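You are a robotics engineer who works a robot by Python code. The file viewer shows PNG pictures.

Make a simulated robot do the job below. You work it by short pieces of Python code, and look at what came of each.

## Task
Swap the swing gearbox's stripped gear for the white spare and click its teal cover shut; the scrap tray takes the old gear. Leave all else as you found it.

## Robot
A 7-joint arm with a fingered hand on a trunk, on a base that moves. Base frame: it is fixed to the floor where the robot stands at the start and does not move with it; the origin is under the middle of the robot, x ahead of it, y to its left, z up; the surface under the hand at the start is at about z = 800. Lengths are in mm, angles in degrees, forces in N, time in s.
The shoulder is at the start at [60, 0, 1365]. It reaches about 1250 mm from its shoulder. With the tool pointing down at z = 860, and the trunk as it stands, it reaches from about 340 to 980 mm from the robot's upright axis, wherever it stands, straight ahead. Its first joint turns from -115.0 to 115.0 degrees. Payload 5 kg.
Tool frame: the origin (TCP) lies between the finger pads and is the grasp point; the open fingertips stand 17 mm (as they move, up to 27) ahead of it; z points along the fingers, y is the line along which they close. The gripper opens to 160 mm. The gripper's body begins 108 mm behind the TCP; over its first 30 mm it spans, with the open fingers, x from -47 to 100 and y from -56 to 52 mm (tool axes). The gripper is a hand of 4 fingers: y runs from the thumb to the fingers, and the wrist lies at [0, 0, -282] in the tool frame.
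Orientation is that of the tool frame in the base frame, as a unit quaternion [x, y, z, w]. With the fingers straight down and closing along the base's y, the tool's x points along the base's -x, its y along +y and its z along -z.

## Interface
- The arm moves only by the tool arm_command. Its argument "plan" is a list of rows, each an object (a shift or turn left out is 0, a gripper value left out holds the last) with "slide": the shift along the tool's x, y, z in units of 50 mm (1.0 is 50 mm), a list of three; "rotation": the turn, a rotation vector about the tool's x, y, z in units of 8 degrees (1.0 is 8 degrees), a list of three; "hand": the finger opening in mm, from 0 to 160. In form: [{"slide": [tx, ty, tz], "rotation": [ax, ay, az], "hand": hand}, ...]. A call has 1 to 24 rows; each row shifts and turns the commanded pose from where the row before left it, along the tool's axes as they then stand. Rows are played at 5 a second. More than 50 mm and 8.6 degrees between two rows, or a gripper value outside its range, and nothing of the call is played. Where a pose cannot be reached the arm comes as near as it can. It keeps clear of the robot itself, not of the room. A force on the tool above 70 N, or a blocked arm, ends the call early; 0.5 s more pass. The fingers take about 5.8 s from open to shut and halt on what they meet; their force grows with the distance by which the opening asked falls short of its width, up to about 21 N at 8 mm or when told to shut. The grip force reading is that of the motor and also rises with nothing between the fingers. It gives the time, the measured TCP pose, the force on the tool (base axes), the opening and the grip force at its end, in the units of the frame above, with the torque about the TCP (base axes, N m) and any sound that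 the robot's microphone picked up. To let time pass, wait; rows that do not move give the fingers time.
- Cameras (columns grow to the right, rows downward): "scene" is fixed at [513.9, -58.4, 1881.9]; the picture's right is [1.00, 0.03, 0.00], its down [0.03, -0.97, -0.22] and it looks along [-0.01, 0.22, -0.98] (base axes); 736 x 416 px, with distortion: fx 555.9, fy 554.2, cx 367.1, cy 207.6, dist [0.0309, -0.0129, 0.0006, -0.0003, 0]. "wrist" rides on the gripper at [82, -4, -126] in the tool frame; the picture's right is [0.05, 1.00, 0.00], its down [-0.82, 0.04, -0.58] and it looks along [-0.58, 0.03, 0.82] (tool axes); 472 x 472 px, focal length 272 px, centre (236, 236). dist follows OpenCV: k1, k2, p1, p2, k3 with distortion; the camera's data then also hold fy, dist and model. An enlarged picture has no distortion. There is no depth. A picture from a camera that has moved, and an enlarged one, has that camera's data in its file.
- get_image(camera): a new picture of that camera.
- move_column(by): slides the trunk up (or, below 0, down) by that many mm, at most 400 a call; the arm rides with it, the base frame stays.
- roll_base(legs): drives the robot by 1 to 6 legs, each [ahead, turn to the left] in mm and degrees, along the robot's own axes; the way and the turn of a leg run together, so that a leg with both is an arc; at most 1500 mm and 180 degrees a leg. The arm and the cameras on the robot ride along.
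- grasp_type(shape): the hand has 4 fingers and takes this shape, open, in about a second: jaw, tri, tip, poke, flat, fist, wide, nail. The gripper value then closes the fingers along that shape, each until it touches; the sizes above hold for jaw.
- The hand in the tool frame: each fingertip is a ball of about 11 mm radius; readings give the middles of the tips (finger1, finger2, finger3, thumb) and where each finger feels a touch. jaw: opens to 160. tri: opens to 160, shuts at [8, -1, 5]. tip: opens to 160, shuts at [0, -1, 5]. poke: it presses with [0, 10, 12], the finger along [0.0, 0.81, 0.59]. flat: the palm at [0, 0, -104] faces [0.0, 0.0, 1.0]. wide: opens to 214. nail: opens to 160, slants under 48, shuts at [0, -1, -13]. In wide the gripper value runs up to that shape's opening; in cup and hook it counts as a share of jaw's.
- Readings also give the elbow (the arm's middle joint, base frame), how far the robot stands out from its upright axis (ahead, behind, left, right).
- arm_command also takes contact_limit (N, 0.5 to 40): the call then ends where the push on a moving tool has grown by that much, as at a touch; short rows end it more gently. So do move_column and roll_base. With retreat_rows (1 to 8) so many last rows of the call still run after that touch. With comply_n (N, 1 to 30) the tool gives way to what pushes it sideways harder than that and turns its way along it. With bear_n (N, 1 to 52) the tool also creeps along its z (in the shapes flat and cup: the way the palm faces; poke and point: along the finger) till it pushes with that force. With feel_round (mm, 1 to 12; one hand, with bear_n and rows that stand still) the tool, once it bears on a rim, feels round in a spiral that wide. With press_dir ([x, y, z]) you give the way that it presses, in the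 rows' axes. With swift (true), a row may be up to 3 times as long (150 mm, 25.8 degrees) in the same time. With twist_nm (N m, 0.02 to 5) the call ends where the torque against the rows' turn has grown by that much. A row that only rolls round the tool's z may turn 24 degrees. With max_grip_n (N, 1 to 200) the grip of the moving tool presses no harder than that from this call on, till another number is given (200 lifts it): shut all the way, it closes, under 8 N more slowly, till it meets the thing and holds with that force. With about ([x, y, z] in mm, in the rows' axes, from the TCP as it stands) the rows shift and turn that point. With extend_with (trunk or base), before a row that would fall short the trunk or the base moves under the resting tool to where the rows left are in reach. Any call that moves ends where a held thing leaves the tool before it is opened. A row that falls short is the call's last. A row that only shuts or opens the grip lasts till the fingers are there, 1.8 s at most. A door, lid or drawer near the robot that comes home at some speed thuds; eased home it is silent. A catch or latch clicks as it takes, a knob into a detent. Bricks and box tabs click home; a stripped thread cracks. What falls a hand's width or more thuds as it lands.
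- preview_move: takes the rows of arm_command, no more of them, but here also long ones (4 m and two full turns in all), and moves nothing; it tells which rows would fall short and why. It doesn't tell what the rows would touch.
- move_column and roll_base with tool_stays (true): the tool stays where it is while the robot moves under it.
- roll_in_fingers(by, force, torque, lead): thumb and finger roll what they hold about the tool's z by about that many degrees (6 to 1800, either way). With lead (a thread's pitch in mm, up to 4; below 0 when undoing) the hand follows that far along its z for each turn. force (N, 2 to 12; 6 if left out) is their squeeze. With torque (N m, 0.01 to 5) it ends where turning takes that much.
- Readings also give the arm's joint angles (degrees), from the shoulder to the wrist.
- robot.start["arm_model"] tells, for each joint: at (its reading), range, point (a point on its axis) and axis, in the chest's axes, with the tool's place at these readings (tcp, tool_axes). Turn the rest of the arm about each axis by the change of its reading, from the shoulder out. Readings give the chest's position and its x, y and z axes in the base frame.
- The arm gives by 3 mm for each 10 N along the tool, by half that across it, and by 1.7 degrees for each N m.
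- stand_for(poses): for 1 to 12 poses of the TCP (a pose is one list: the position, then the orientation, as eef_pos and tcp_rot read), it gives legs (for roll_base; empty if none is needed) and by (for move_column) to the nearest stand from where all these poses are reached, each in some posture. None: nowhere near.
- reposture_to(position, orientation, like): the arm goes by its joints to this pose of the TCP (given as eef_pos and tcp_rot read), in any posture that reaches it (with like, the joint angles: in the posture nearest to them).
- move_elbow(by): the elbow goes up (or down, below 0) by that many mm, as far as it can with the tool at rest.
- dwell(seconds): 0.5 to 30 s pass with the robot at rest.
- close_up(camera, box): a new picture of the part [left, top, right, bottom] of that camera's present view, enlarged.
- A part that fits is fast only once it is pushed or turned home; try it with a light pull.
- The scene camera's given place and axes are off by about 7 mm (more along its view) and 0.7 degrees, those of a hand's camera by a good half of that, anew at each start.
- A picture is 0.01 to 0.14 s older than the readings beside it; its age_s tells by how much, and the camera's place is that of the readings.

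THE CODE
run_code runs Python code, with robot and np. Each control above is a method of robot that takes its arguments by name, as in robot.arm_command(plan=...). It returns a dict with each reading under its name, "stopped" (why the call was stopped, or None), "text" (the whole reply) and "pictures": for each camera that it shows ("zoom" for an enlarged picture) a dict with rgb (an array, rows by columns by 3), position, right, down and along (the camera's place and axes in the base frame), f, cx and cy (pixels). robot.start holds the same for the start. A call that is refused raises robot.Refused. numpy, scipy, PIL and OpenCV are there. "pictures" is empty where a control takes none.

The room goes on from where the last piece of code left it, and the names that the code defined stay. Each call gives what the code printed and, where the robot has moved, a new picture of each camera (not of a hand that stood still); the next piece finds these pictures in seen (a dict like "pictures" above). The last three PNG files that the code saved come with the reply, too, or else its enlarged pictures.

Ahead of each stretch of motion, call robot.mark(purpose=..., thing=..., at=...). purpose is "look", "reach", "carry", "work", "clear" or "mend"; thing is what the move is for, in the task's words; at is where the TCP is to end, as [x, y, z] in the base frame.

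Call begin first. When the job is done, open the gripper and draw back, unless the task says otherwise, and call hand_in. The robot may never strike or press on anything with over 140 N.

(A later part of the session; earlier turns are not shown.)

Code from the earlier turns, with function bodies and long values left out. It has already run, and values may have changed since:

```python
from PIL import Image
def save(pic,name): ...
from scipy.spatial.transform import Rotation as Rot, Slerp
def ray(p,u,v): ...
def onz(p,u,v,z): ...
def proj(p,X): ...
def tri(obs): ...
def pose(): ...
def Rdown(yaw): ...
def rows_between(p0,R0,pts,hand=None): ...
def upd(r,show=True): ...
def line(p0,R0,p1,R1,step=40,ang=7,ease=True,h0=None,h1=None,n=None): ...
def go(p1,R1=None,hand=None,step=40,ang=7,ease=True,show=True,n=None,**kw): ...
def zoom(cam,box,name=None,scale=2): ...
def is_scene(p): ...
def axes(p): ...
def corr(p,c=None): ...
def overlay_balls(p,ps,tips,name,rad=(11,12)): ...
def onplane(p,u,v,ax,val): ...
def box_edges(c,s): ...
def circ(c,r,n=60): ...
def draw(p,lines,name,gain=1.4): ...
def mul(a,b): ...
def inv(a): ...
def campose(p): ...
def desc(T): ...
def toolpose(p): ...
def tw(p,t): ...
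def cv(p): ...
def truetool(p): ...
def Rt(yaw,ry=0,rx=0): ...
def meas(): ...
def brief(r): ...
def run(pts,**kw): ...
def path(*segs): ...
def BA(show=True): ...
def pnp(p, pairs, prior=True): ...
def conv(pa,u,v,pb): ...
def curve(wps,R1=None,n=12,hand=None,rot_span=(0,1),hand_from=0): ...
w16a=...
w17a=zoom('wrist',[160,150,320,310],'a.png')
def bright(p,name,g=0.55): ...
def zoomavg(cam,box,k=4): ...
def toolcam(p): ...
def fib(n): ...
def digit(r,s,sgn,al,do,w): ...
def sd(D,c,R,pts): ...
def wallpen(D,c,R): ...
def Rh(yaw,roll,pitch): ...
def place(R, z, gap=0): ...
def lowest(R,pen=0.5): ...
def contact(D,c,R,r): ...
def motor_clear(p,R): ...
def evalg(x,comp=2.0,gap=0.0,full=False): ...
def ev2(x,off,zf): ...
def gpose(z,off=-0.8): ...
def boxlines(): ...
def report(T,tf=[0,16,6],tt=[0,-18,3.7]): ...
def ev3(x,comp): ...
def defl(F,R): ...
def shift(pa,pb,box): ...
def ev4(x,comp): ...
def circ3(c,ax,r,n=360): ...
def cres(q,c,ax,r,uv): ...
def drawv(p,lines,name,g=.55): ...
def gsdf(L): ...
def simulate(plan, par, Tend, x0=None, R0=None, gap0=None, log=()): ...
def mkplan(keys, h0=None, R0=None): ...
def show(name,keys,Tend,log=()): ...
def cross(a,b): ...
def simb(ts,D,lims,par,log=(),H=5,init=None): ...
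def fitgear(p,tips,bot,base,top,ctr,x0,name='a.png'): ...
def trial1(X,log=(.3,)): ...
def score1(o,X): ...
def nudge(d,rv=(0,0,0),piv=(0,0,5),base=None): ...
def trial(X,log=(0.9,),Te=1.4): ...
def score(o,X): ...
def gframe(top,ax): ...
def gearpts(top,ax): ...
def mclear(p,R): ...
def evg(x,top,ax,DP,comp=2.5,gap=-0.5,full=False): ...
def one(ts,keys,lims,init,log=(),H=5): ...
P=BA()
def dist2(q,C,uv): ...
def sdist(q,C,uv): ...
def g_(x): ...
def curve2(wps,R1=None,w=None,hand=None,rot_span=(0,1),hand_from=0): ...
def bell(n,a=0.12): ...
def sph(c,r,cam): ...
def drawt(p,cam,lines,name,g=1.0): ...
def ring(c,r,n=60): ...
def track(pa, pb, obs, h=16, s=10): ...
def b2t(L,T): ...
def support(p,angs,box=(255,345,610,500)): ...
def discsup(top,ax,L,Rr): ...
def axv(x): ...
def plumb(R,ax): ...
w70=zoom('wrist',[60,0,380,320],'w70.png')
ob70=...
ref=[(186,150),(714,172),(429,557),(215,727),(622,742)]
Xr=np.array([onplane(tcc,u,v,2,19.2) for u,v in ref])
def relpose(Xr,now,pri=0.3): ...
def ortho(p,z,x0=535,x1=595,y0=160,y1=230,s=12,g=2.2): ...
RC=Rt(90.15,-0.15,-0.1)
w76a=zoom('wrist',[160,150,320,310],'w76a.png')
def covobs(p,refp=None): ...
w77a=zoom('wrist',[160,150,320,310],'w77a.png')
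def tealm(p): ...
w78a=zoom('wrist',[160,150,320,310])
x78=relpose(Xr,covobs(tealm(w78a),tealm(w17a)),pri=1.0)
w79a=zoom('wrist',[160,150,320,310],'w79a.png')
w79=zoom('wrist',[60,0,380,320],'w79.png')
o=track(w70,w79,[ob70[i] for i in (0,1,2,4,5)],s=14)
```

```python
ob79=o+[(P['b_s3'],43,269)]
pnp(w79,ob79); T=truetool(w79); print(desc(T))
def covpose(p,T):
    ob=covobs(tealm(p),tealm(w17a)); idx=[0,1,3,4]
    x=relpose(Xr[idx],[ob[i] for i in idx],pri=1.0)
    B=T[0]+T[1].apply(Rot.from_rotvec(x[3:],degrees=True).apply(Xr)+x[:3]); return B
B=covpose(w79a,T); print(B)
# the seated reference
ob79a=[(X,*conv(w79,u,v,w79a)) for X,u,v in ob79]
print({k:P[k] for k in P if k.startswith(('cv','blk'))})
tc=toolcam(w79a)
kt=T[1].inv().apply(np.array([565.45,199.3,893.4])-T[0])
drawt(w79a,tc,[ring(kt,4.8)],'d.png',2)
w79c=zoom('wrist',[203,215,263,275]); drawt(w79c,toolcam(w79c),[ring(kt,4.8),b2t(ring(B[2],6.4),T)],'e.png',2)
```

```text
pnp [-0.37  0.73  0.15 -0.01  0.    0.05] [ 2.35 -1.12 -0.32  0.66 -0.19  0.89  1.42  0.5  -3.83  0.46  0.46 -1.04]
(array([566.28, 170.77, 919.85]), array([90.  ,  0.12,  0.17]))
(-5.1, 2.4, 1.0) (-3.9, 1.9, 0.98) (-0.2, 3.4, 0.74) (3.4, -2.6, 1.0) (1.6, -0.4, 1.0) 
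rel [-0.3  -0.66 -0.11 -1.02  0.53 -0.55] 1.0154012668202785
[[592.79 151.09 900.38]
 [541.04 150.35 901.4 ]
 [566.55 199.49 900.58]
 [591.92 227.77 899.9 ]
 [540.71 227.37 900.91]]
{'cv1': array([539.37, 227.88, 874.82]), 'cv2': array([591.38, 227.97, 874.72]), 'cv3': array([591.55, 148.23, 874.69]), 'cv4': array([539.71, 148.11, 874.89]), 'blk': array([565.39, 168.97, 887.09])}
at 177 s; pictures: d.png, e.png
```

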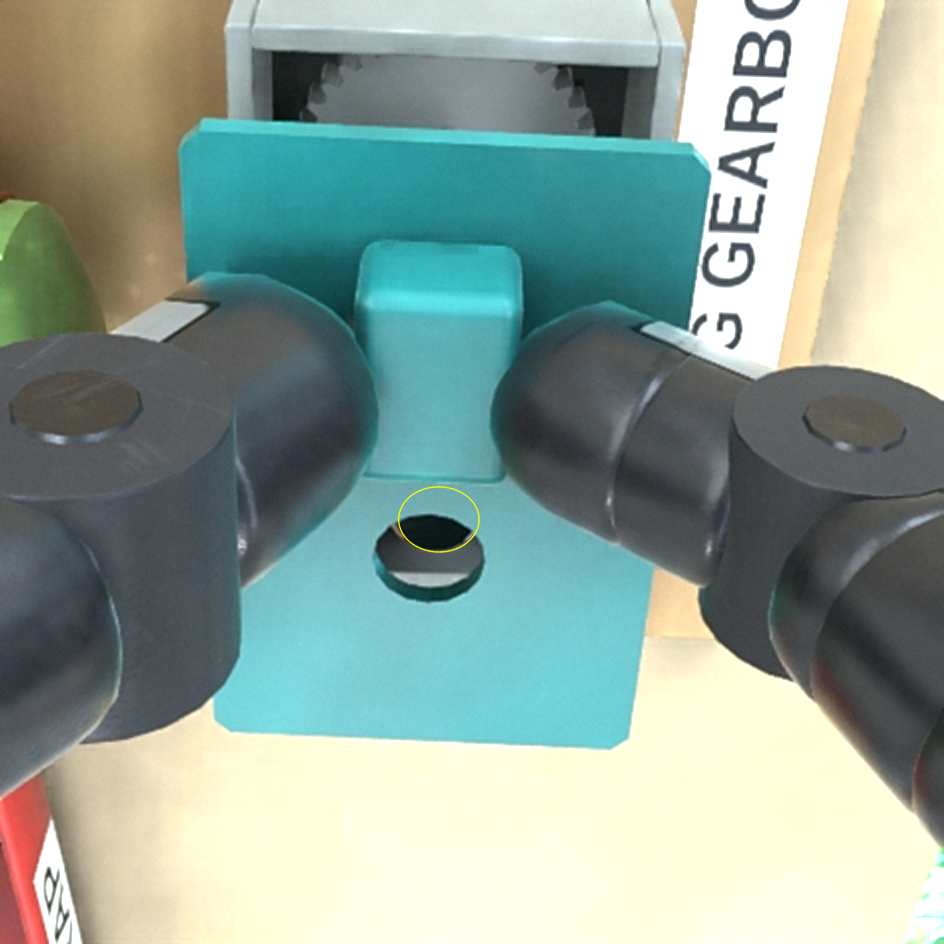

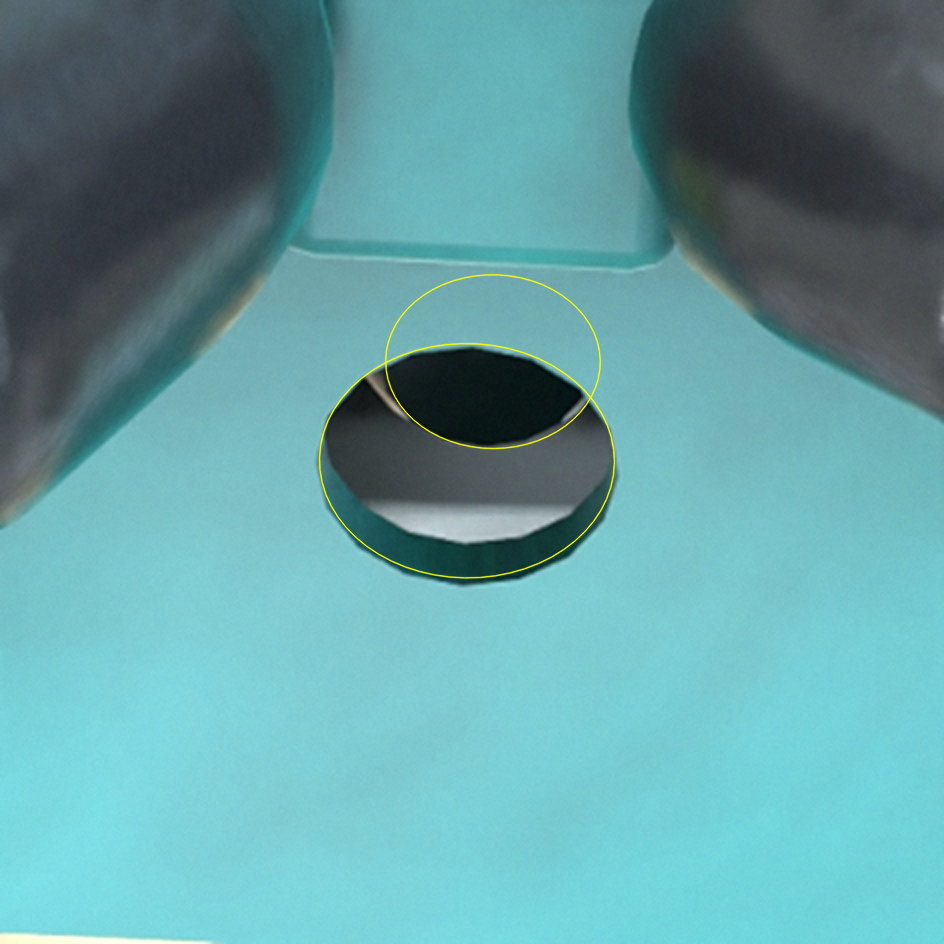

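View /workdir/runs/start0/e.png

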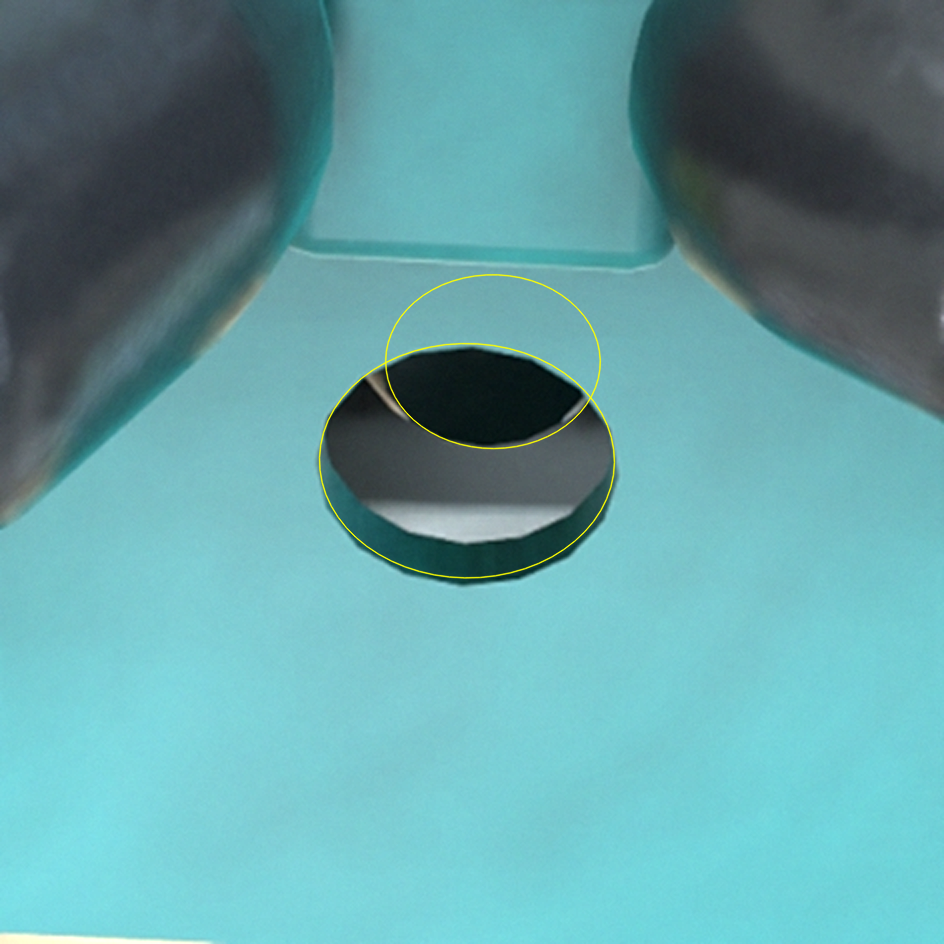

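```python
sg=nudge([-1.05,-0.45,-2.6],rv=(0.3,-0.75,-0.35),piv=(-28.6,-0.3,19.2)); sg['n']=3
r=run(path(sg),contact_limit=2)
def covcheck(tag):
    pa=zoom('wrist',[160,150,320,310],'wa.png'); p=zoom('wrist',[60,0,380,320])
    o=track(w79,p,ob79,s=12); pnp(p,o); T=truetool(p); print(desc(T))
    B=covpose(pa,T); print(B)
    pc=zoom('wrist',[203,215,263,275]); kt=T[1].inv().apply(np.array([565.45,199.2,893.4])-T[0])
    drawt(pc,toolcam(pc),[ring(kt,4.8),b2t(ring(B[2],6.4),T)],'e.png',2)
    globals()['w%da'%tag]=pa; globals()['w%d'%tag]=p; globals()['w%dc'%tag]=pc
    return T,B
T,B=covcheck(80)
```

```text
t: 177.7 | eef_pos: [563.8, 171.9, 918.1] | tcp_rot: [-0.704, 0.71, -0.005, 0.006] | force: [0.6, 0.9, -0.8] | moment: [-0.03, -0.02, 0.04] | gripper_width: 14.5 | finger_force: 10.9 | fingertips: [[30.0, 95.0, 5.3], [-0.2, 15.8, 5.2], [-30.0, 94.8, 5.2], [0.3, -18.4, 3.6]] | touch: [-, [-0.7, 8.0, 5.0], -, [-0.1, -9.0, 5.1]]
   stopped: None cmd [563.32 170.05 916.24] [89.45 -0.75  0.3 ] meas [563.35 171.73 918.11] [89.55 -0.88  0.02]
   [508.5  123.62 811.78] [738.57 304.54] 0.98
   [542.63 150.77 871.97] [625.62 479.54] 0.86
   [588.31 150.89 871.94] [416.67 470.14] 0.96
   [591.27 148.14 845.24] [414.88 420.85] 0.98
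   [539.73 148.09 845.36] [629.67 436.65] 0.95
   [692.45 124.05 811.77] [ 43.26 273.89] 0.99
pnp [-1.61 -0.87  0.46  0.07 -0.03  0.02] [ 3.55  0.66 -3.48  0.89  0.29  1.39  2.57  1.48 -4.25 -4.73  0.53 -0.71]
(array([564.63, 171.04, 917.16]), array([89.56, -0.88, -0.1 ]))
(-4.6, 1.6, 0.99) (-3.6, 2.4, 0.98) (0.1, 0.6, 0.88) (3.4, -2.4, 1.0) (1.9, -0.4, 1.0) 
rel [-0.28 -0.64 -0.1  -1.07  0.49 -0.53] 1.0687297197206778
[[591.28 151.04 898.2 ]
 [539.51 150.73 898.37]
 [565.44 199.66 897.78]
 [591.05 227.73 897.41]
 [539.83 227.75 897.58]]
at 178 s; pictures: scene, wrist, wa.png, e.png
```

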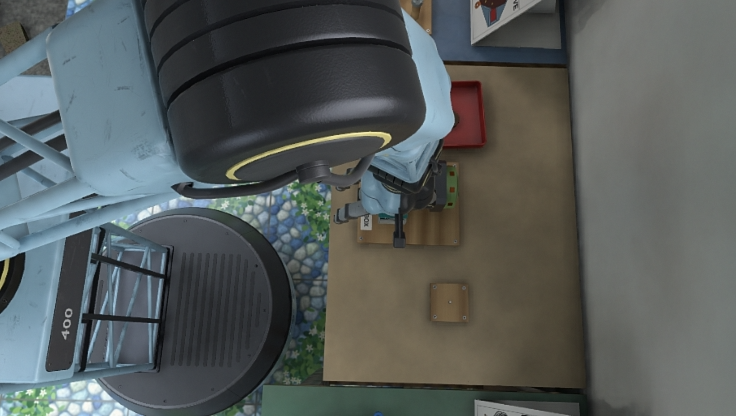

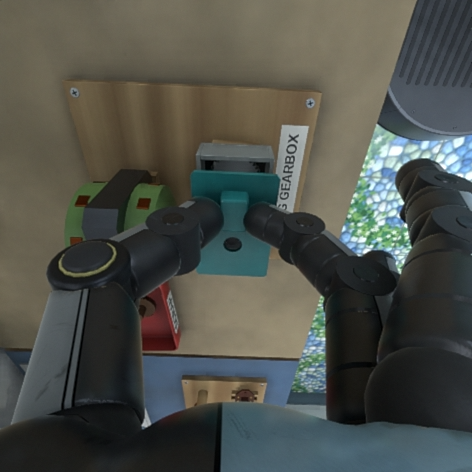

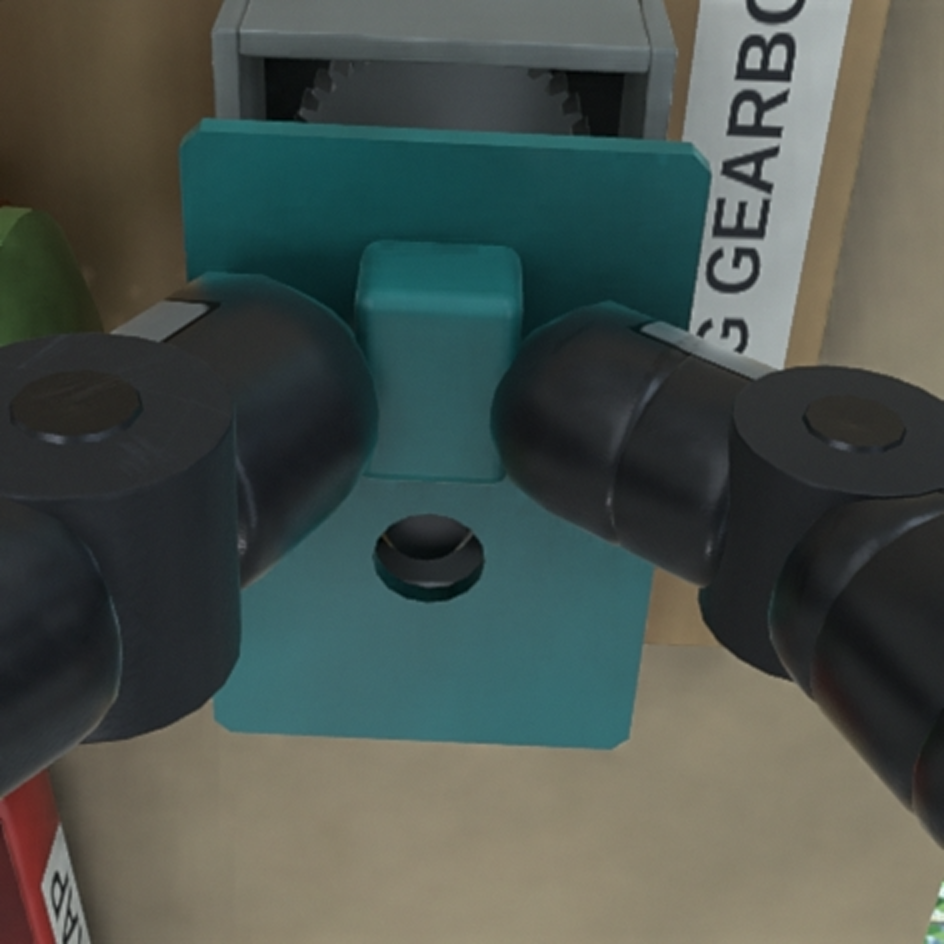

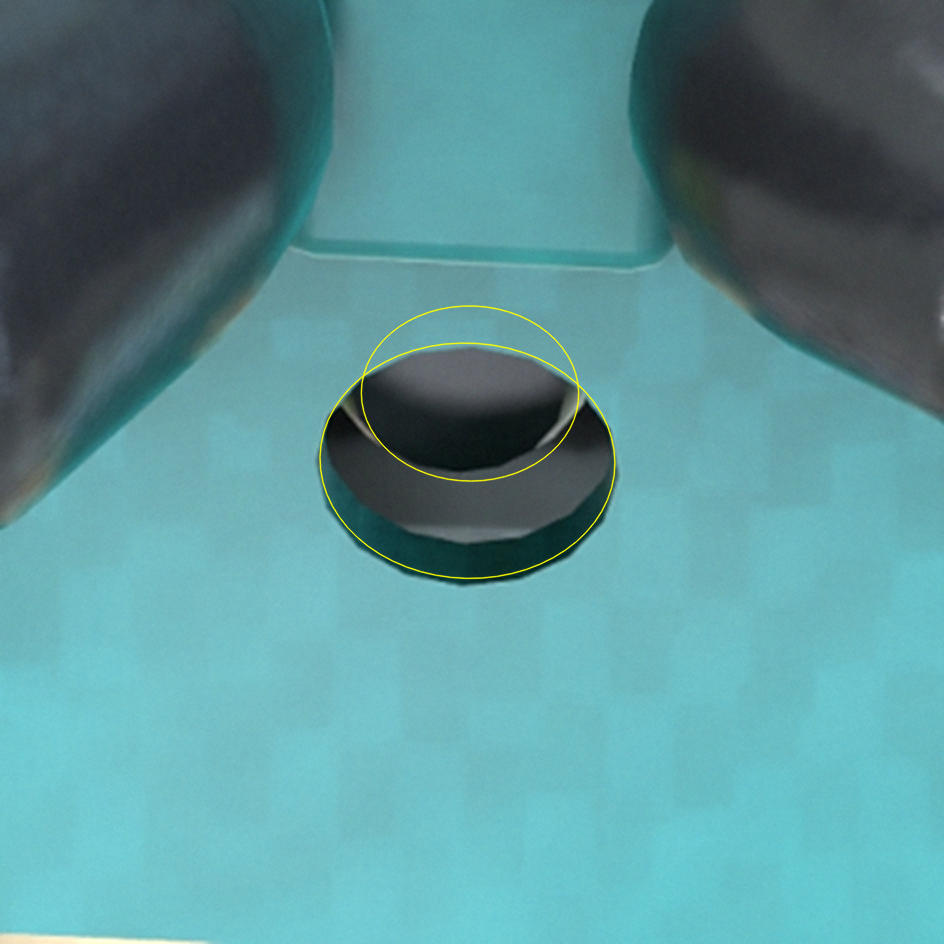

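```python
sg=nudge([0.2,-0.8,-0.7],rv=(0.3,0,0),piv=(-28.6,-0.3,19.2)); sg['n']=1
r=run(path(sg,dict(d=[0,0,-9],n=9)),contact_limit=2)
T,B=covcheck(81)
```

```text
t: 180.1 | eef_pos: [564.4, 172.0, 908.7] | tcp_rot: [-0.704, 0.71, -0.001, 0.009] | force: [-0.2, -0.4, -0.6] | moment: [0.0, 0.0, 0.03] | gripper_width: 14.5 | finger_force: 11.1 | fingertips: [[30.0, 95.0, 5.3], [-0.1, 16.0, 4.2], [-30.0, 94.8, 5.2], [0.3, -18.4, 3.6]] | touch: [-, [-0.5, 8.1, 4.9], -, [0.1, -7.9, 4.7]]
   stopped: None cmd [563.52 169.15 906.39] [89.45 -0.75  0.6 ] meas [565.05 171.15 908.13] [89.54 -0.87  0.64]
   [508.5  123.62 811.78] [750.03 308.08] 1.0
   [542.63 150.77 871.97] [630.09 494.24] 0.95
   [588.31 150.89 871.94] [412.75 485.01] 0.94
   [591.27 148.14 845.24] [411.73 431.33] 0.94
   [539.73 148.09 845.36] [635.71 442.26] 0.93
   [692.45 124.05 811.77] [ 22.13 275.68] 0.97
pnp [0.41 0.56 0.58 0.01 0.06 0.09] [ 3.05 -0.84 -1.51  1.04  0.44  1.17  2.2   0.54 -4.32 -0.57  0.87 -1.27]
(array([565.08, 171.06, 907.4 ]), array([89.52, -0.84,  0.62]))
(-4.8, 1.4, 0.98) (-3.9, 0.6, 0.97) (-6.2, 25.4, 0.87) (3.4, -2.2, 1.0) (1.9, -1.4, 1.0) 
rel [-0.2  -0.56 -0.02 -0.81  0.43 -0.55] 0.813710120644235
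[[591.72 151.24 888.16]
 [539.95 150.94 888.14]
 [565.89 199.87 888.32]
 [591.51 227.93 888.42]
 [540.28 227.96 888.41]]
at 180 s; pictures: scene, wrist, wa.png, e.png
```

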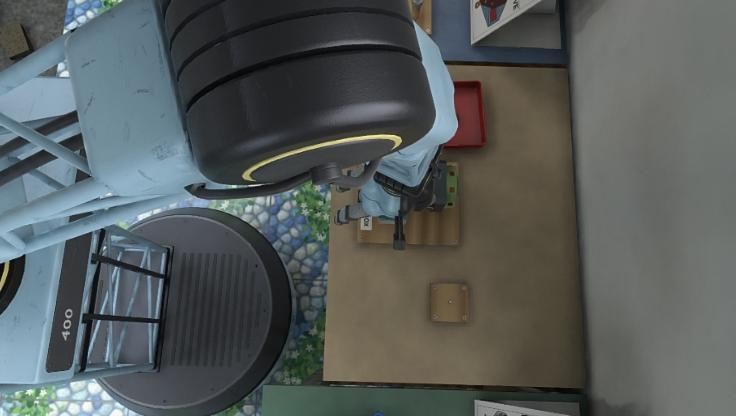

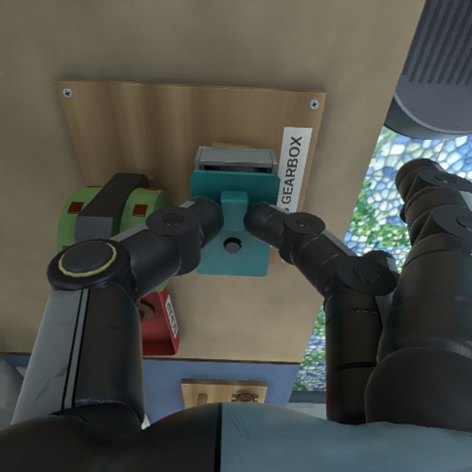

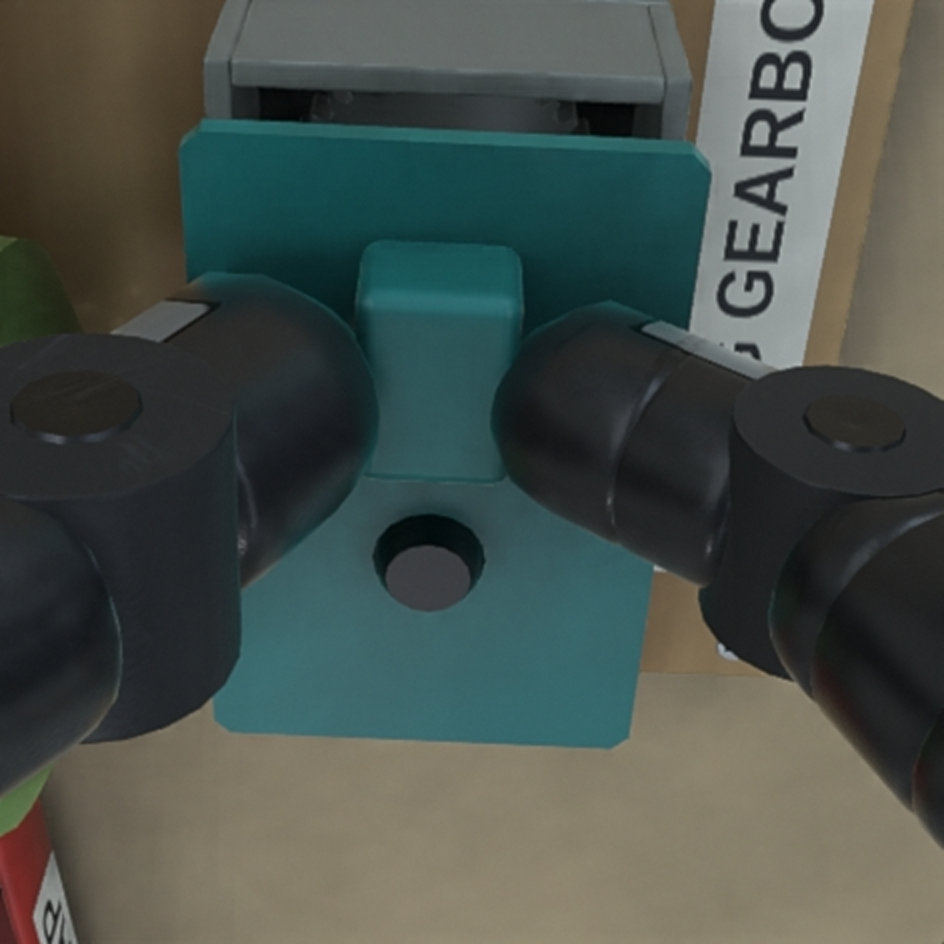

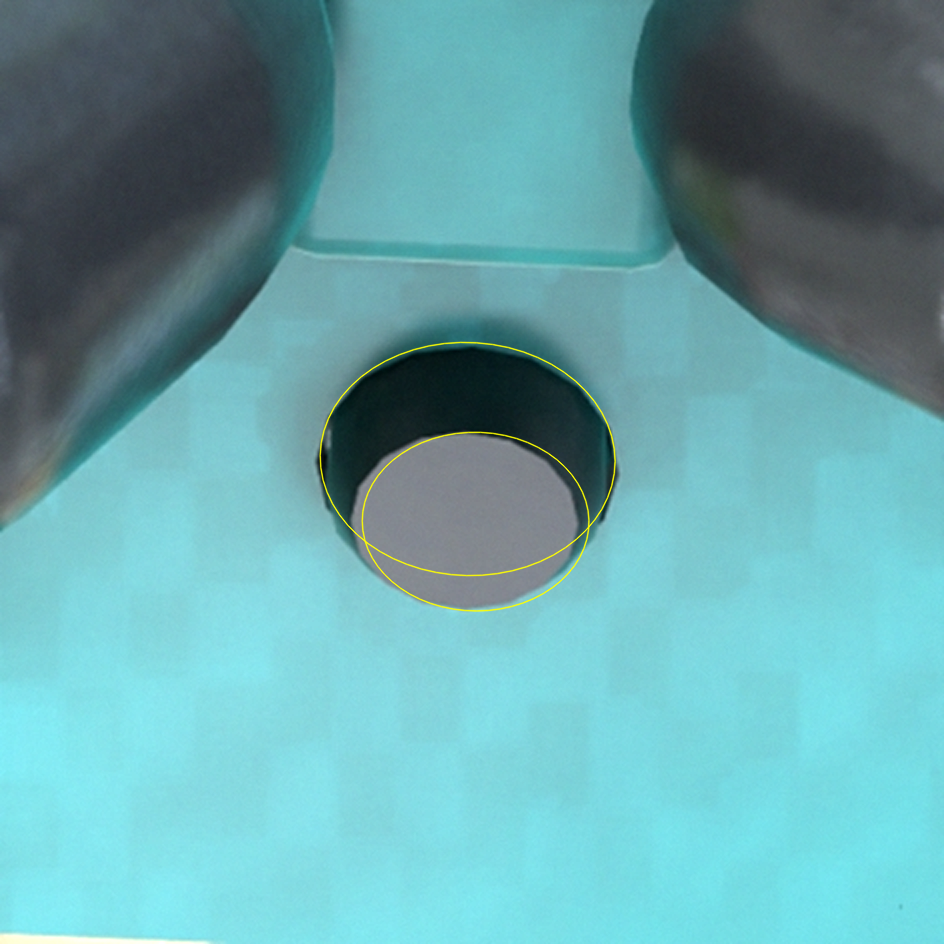

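```python
r=run(path(dict(d=[-0.35,-0.6,-1],n=1),dict(d=[0,0,-8],n=8)),contact_limit=2)
ob81=track(w79,w81,ob79,s=12)
T,B=covcheck(82)
```

```text
t: 182.4 | eef_pos: [565.2, 169.9, 898.2] | tcp_rot: [-0.704, 0.71, -0.001, 0.009] | force: [0.3, -0.2, 0.0] | moment: [0.0, -0.02, 0.0] | gripper_width: 14.5 | finger_force: 11.1 | fingertips: [[30.0, 95.0, 5.3], [-0.1, 16.0, 4.2], [-30.0, 94.8, 5.2], [0.3, -18.4, 3.6]] | touch: [-, [-0.2, 8.5, 6.2], -, [0.2, -8.6, 4.7]]
   stopped: None cmd [563.17 168.55 897.39] [89.45 -0.75  0.6 ] meas [564.88 169.69 898.46] [89.54 -0.83  0.65]
   [508.5  123.62 811.78] [749.93 308.08] 0.99
   [542.63 150.77 871.97] [630.12 494.43] 0.95
   [588.31 150.89 871.94] [412.64 485.03] 0.94
   [591.27 148.14 845.24] [411.48 431.42] 0.94
   [539.73 148.09 845.36] [635.74 442.04] 0.94
   [692.45 124.05 811.77] [ 22.05 275.67] 0.97
   [508.5  123.62 811.78] [756.24 323.74] 0.99
   [542.63 150.77 871.97] [637.66 519.76] 0.67
   [588.31 150.89 871.94] [415.42 519.82] 0.65
   [591.27 148.14 845.24] [406.99 452.28] 0.99
   [539.73 148.09 845.36] [637.81 463.54] 0.94
   [692.45 124.05 811.77] [  6.03 290.98] 0.66
pnp [-0.34 -0.39 -0.01  0.03  0.01  0.01] [ 2.52 -0.56  1.76  0.61 -4.4  -0.41]
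(array([564.89, 169.1 , 898.45]), array([89.56, -0.83,  0.63]))
(-4.6, 0.6, 0.97) (-4.4, -1.1, 0.97) (25.4, -22.2, -0.07) (3.4, -1.4, 1.0) (2.2, -0.4, 1.0) 
rel [-0.07 -0.57  0.12 -0.82  0.11 -0.59] 0.8157068268573248
[[591.57 149.31 878.96]
 [539.81 148.93 878.94]
 [565.67 197.89 879.4 ]
 [591.25 226.   879.66]
 [540.02 225.95 879.65]]
at 182 s; pictures: scene, wrist, wa.png, e.png
```

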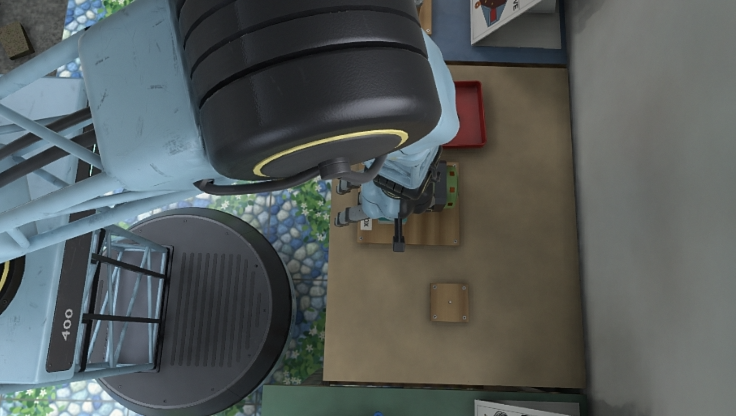

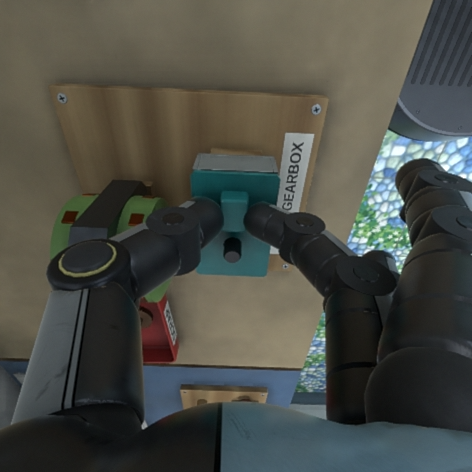

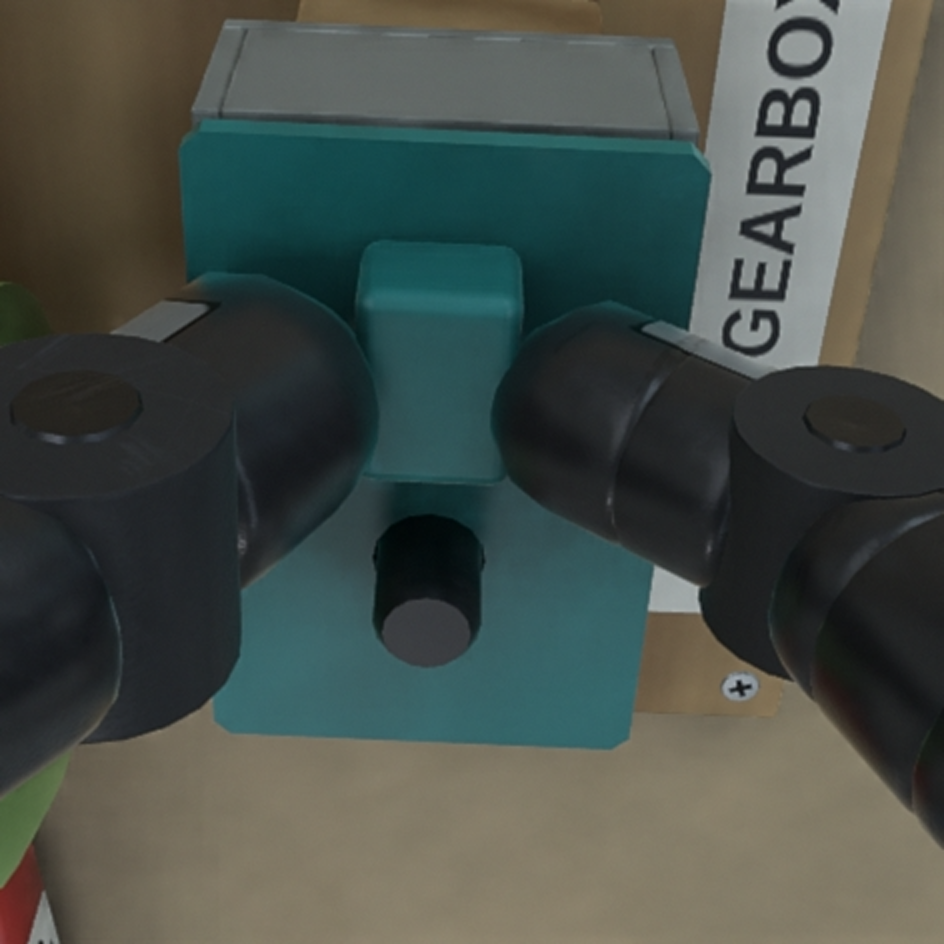

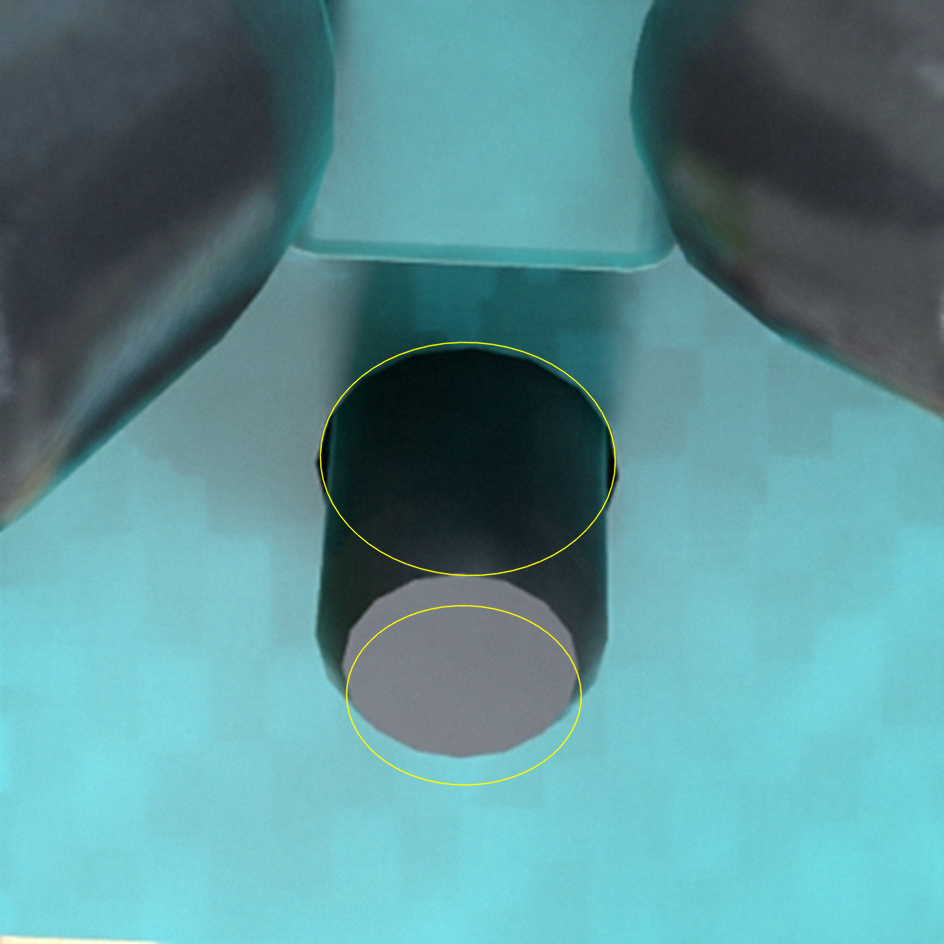

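```python
robot.mark(purpose='work',thing='teal cover',at=[564.7,170.1,893.6])
sg=nudge([-0.2,0.85,-0.5],rv=(-0.3,0,0),piv=(-17,0,19.2)); sg['n']=2
r=run(path(sg,dict(d=[0,0,-7],n=9)),contact_limit=9)
T,B=covcheck(83)
```

```text
t: 184.8 | eef_pos: [565.8, 171.8, 893.3] | tcp_rot: [-0.704, 0.71, -0.001, 0.01] | force: [2.6, -1.1, 5.9] | moment: [-0.03, -0.09, -0.01] | gripper_width: 14.6 | finger_force: 11.1 | fingertips: [[30.0, 95.0, 5.3], [-0.1, 16.0, 4.2], [-30.0, 94.8, 5.2], [0.3, -18.4, 3.6]] | touch: [-, [-0.2, 8.1, 5.1], -, [1.9, -11.8, 9.5]] | heard: snap
   stopped: None cmd [562.97 169.5  889.98] [89.45 -0.75  0.3 ] meas [564.86 171.78 893.13] [89.51 -0.97  0.71]
   [508.5  123.62 811.78] [764.4  322.82] 0.98
   [542.63 150.77 871.97] [637.22 520.32] 0.73
   [588.31 150.89 871.94] [411.06 521.19] 0.61
   [591.27 148.14 845.24] [403.83 455.57] 0.96
   [539.73 148.09 845.36] [641.87 466.94] 0.92
   [692.45 124.05 811.77] [-11.49 292.58] 0.15
pnp [-0.78 -1.16 -0.26  0.08 -0.01 -0.  ] [ 2.47 -0.79  1.61  0.29 -4.53 -0.45]
(array([564.79, 170.54, 892.39]), array([89.5 , -1.06,  0.62]))
(-5.6, 3.2, 0.97) (-2.9, 1.4, 0.97) (25.4, -15.7, -0.04) (3.8, -1.4, 1.0) (2.6, -0.6, 1.0) 
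rel [-0.17 -0.53 -0.47 -0.79  0.64 -0.61] 0.7902858382711384
[[591.49 150.64 873.81]
 [539.73 150.31 873.56]
 [565.64 199.25 873.67]
 [591.24 227.33 873.78]
 [540.02 227.33 873.54]]
at 185 s; pictures: scene, wrist, wa.png, e.png
```

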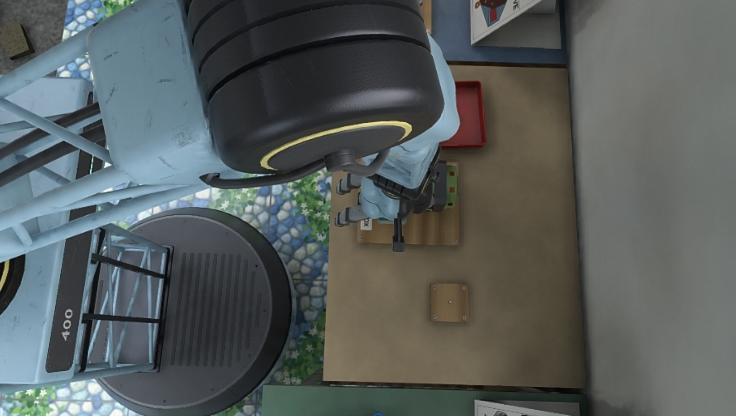

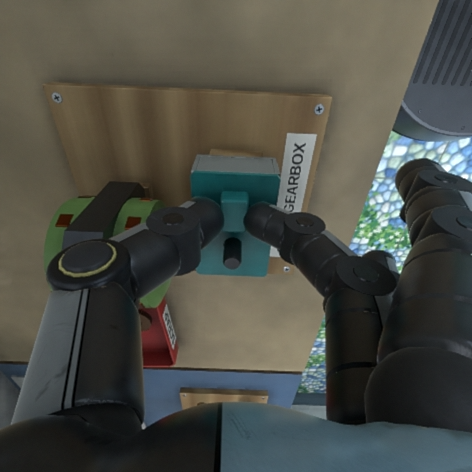

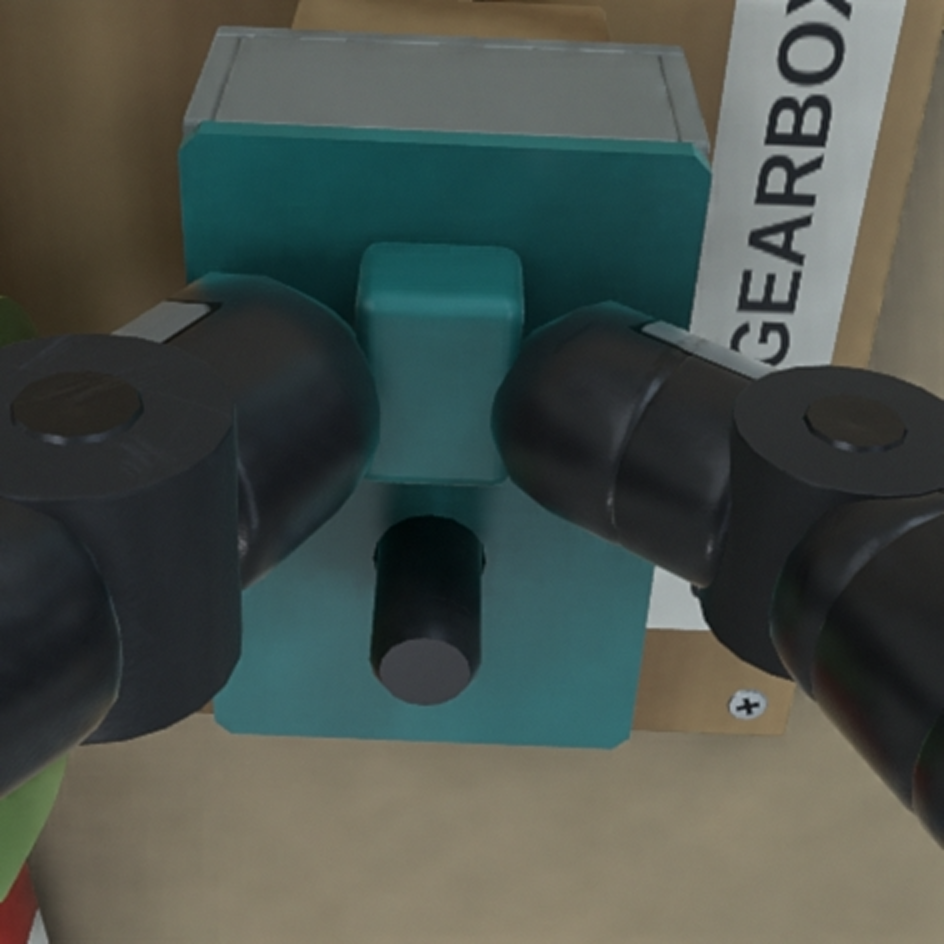

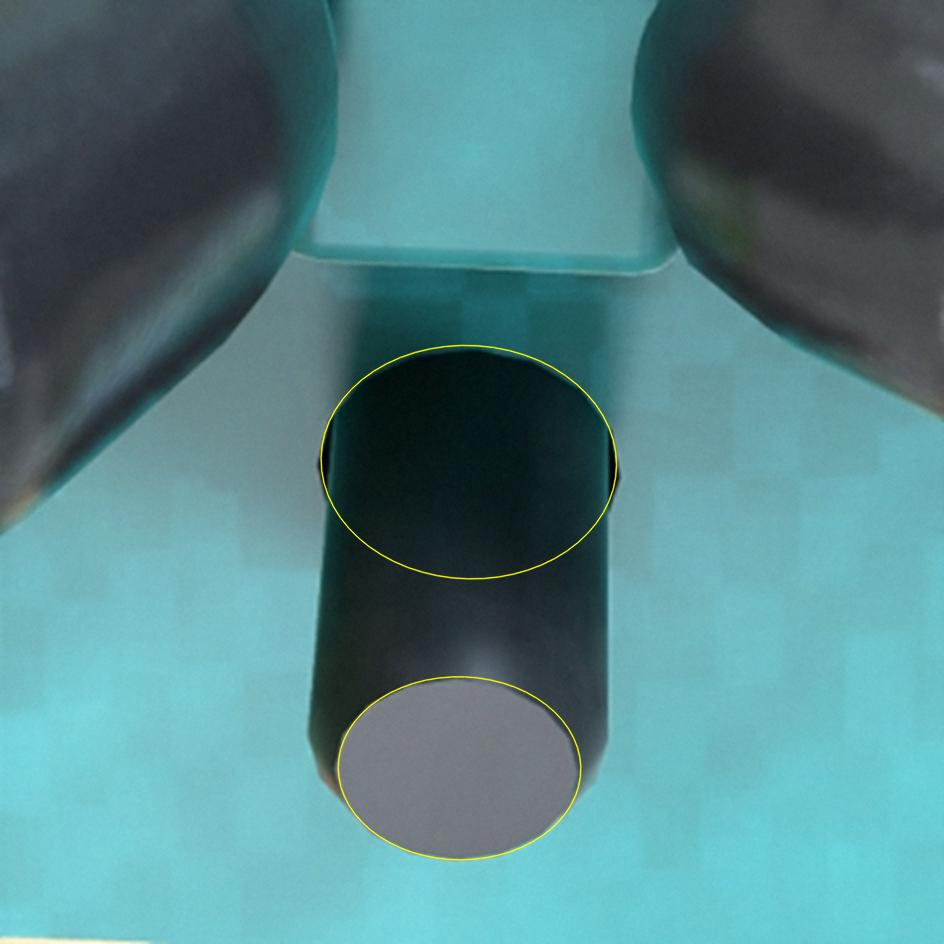

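```python
robot.mark(purpose='work',thing='teal cover',at=[564.8,170.5,894.5])
r=run(path(dict(d=[0.4,0,3.9],n=4),dict(n=2)))
T,B=covcheck(84)
```

```text
t: 186.1 | eef_pos: [564.4, 171.7, 893.7] | tcp_rot: [-0.704, 0.71, -0.001, 0.009] | force: [-0.5, 1.0, -5.6] | mean force: [0.08, -0.11, -4.39] | moment: [0.0, 0.0, 0.04] | gripper_width: 14.6 | finger_force: 11.2 | fingertips: [[30.0, 95.0, 5.3], [0.1, 16.0, 6.0], [-30.0, 94.8, 5.2], [0.3, -18.4, 3.6]] | touch: [-, [-0.4, 7.9, 6.6], -, [0.2, -7.6, 6.5]]
   stopped: None cmd [563.37 169.5  893.88] [89.45 -0.75  0.3 ] meas [564.39 170.98 894.1 ] [89.5  -0.85  0.58]
   [508.5  123.62 811.78] [762.85 322.2 ] 0.99
   [542.63 150.77 871.97] [636.39 518.77] 0.71
   [588.31 150.89 871.94] [404.64 508.76] 0.63
   [591.27 148.14 845.24] [404.45 453.84] 0.96
   [539.73 148.09 845.36] [641.17 464.83] 0.96
   [692.45 124.05 811.77] [ -9.3  290.33] 0.26
pnp [-0.61 -0.15  0.45  0.01 -0.01 -0.  ] [ 1.75 -0.59  2.32  0.6  -4.44 -0.17]
(array([565.02, 170.41, 894.05]), array([89.48, -0.89,  0.5 ]))
(-4.4, 0.4, 0.97) (-3.8, -2.4, 0.97) (25.4, -18.6, 0.03) (4.4, -5.8, 0.99) (2.1, -6.2, 1.0) 
rel [-0.18 -0.43  0.32 -0.54  0.73 -0.59] 0.7290724526506273
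[[591.64 150.44 874.77]
 [539.87 150.14 874.46]
 [565.81 199.07 874.42]
 [591.43 227.13 874.47]
 [540.21 227.16 874.16]]
at 186 s; pictures: scene, wrist, wa.png, e.png
```

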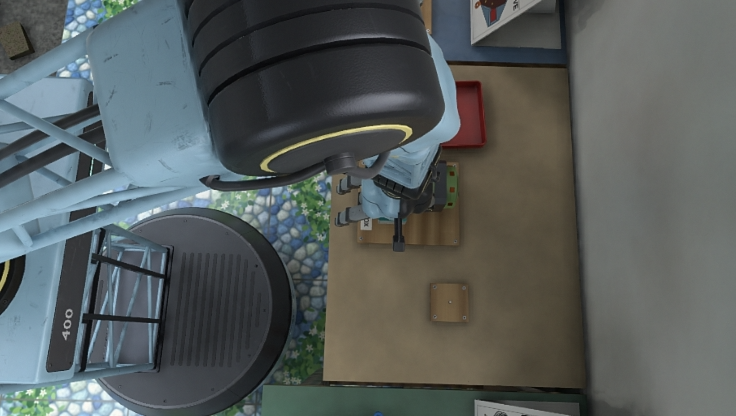

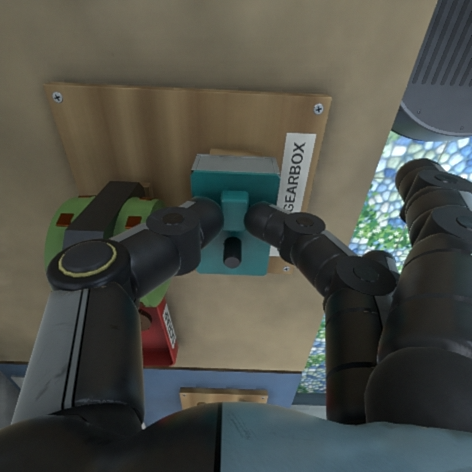

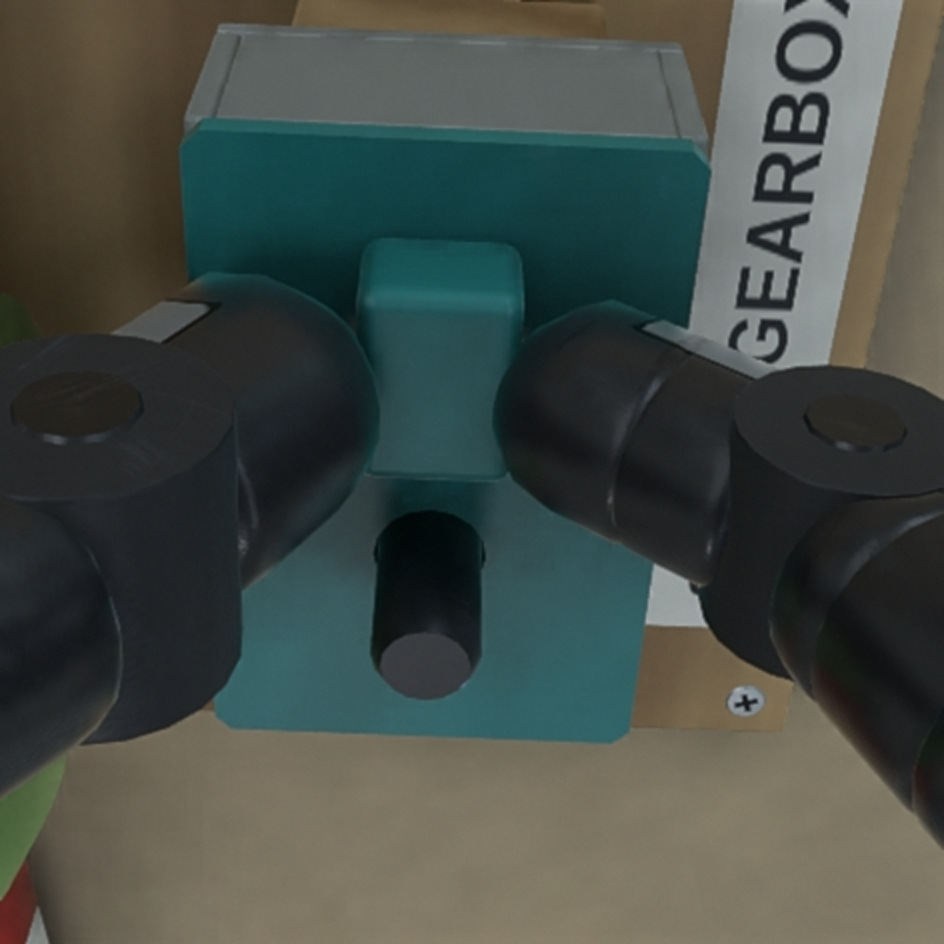

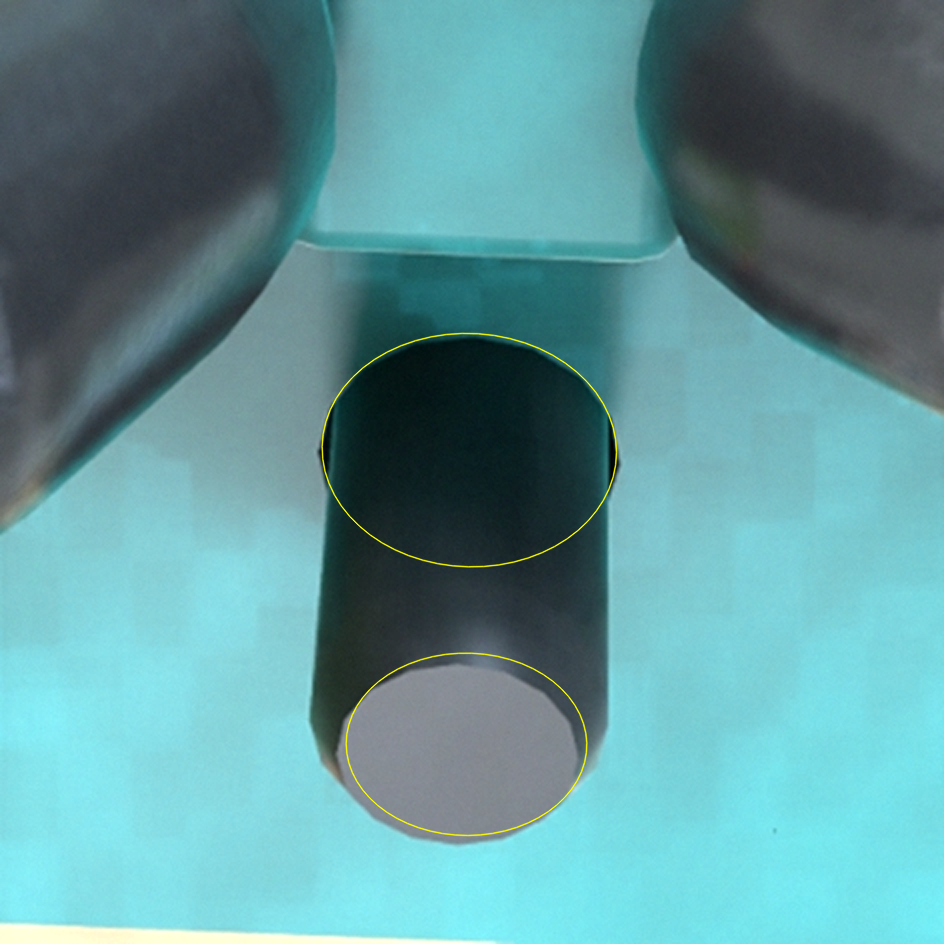

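```python
im=np.hstack([np.clip(globals()[k]['rgb'][0:780,150:750]*1.4,0,255).astype(np.uint8) for k in ['w4a','w8a','w84a']])
Image.fromarray(im).save('cmp.png')
for k in ['w4a','w5a','w8a','w9a','w11a']:
    p=globals()[k]
    print(k,'knob top',shift(w84a,p,(372,622,482,708)),'hole',shift(w84a,p,(370,502,490,570)),'cover front',shift(w84a,p,(660,128,720,180)),'box base',shift(w84a,p,(640,30,700,70)))
```

```text
w4a knob top (-13.7, 8.5, 0.99) hole (-15.6, 11.1, 0.99) cover front (-15.4, 10.6, 0.9) box base (-15.8, 13.2, 0.93)
w5a knob top (-8.6, -4.4, 0.99) hole (-10.6, -1.4, 0.99) cover front (-10.6, -5.4, 0.89) box base (-10.1, 0.4, 0.94)
w8a knob top (-10.2, -7.8, 0.99) hole (-11.8, -2.4, 0.99) cover front (-11.3, -5.2, 0.9) box base (-11.8, -0.1, 0.95)
w9a knob top (-11.6, -7.6, 0.99) hole (-13.4, -1.8, 0.99) cover front (-12.4, -3.1, 0.91) box base (-13.4, 0.8, 0.92)
w11a knob top (-1.6, -0.6, 0.99) hole (-2.6, 3.8, 0.99) cover front (0.6, 2.4, 0.91) box base (0.9, 6.2, 0.86)
at 186 s; pictures: cmp.png
```

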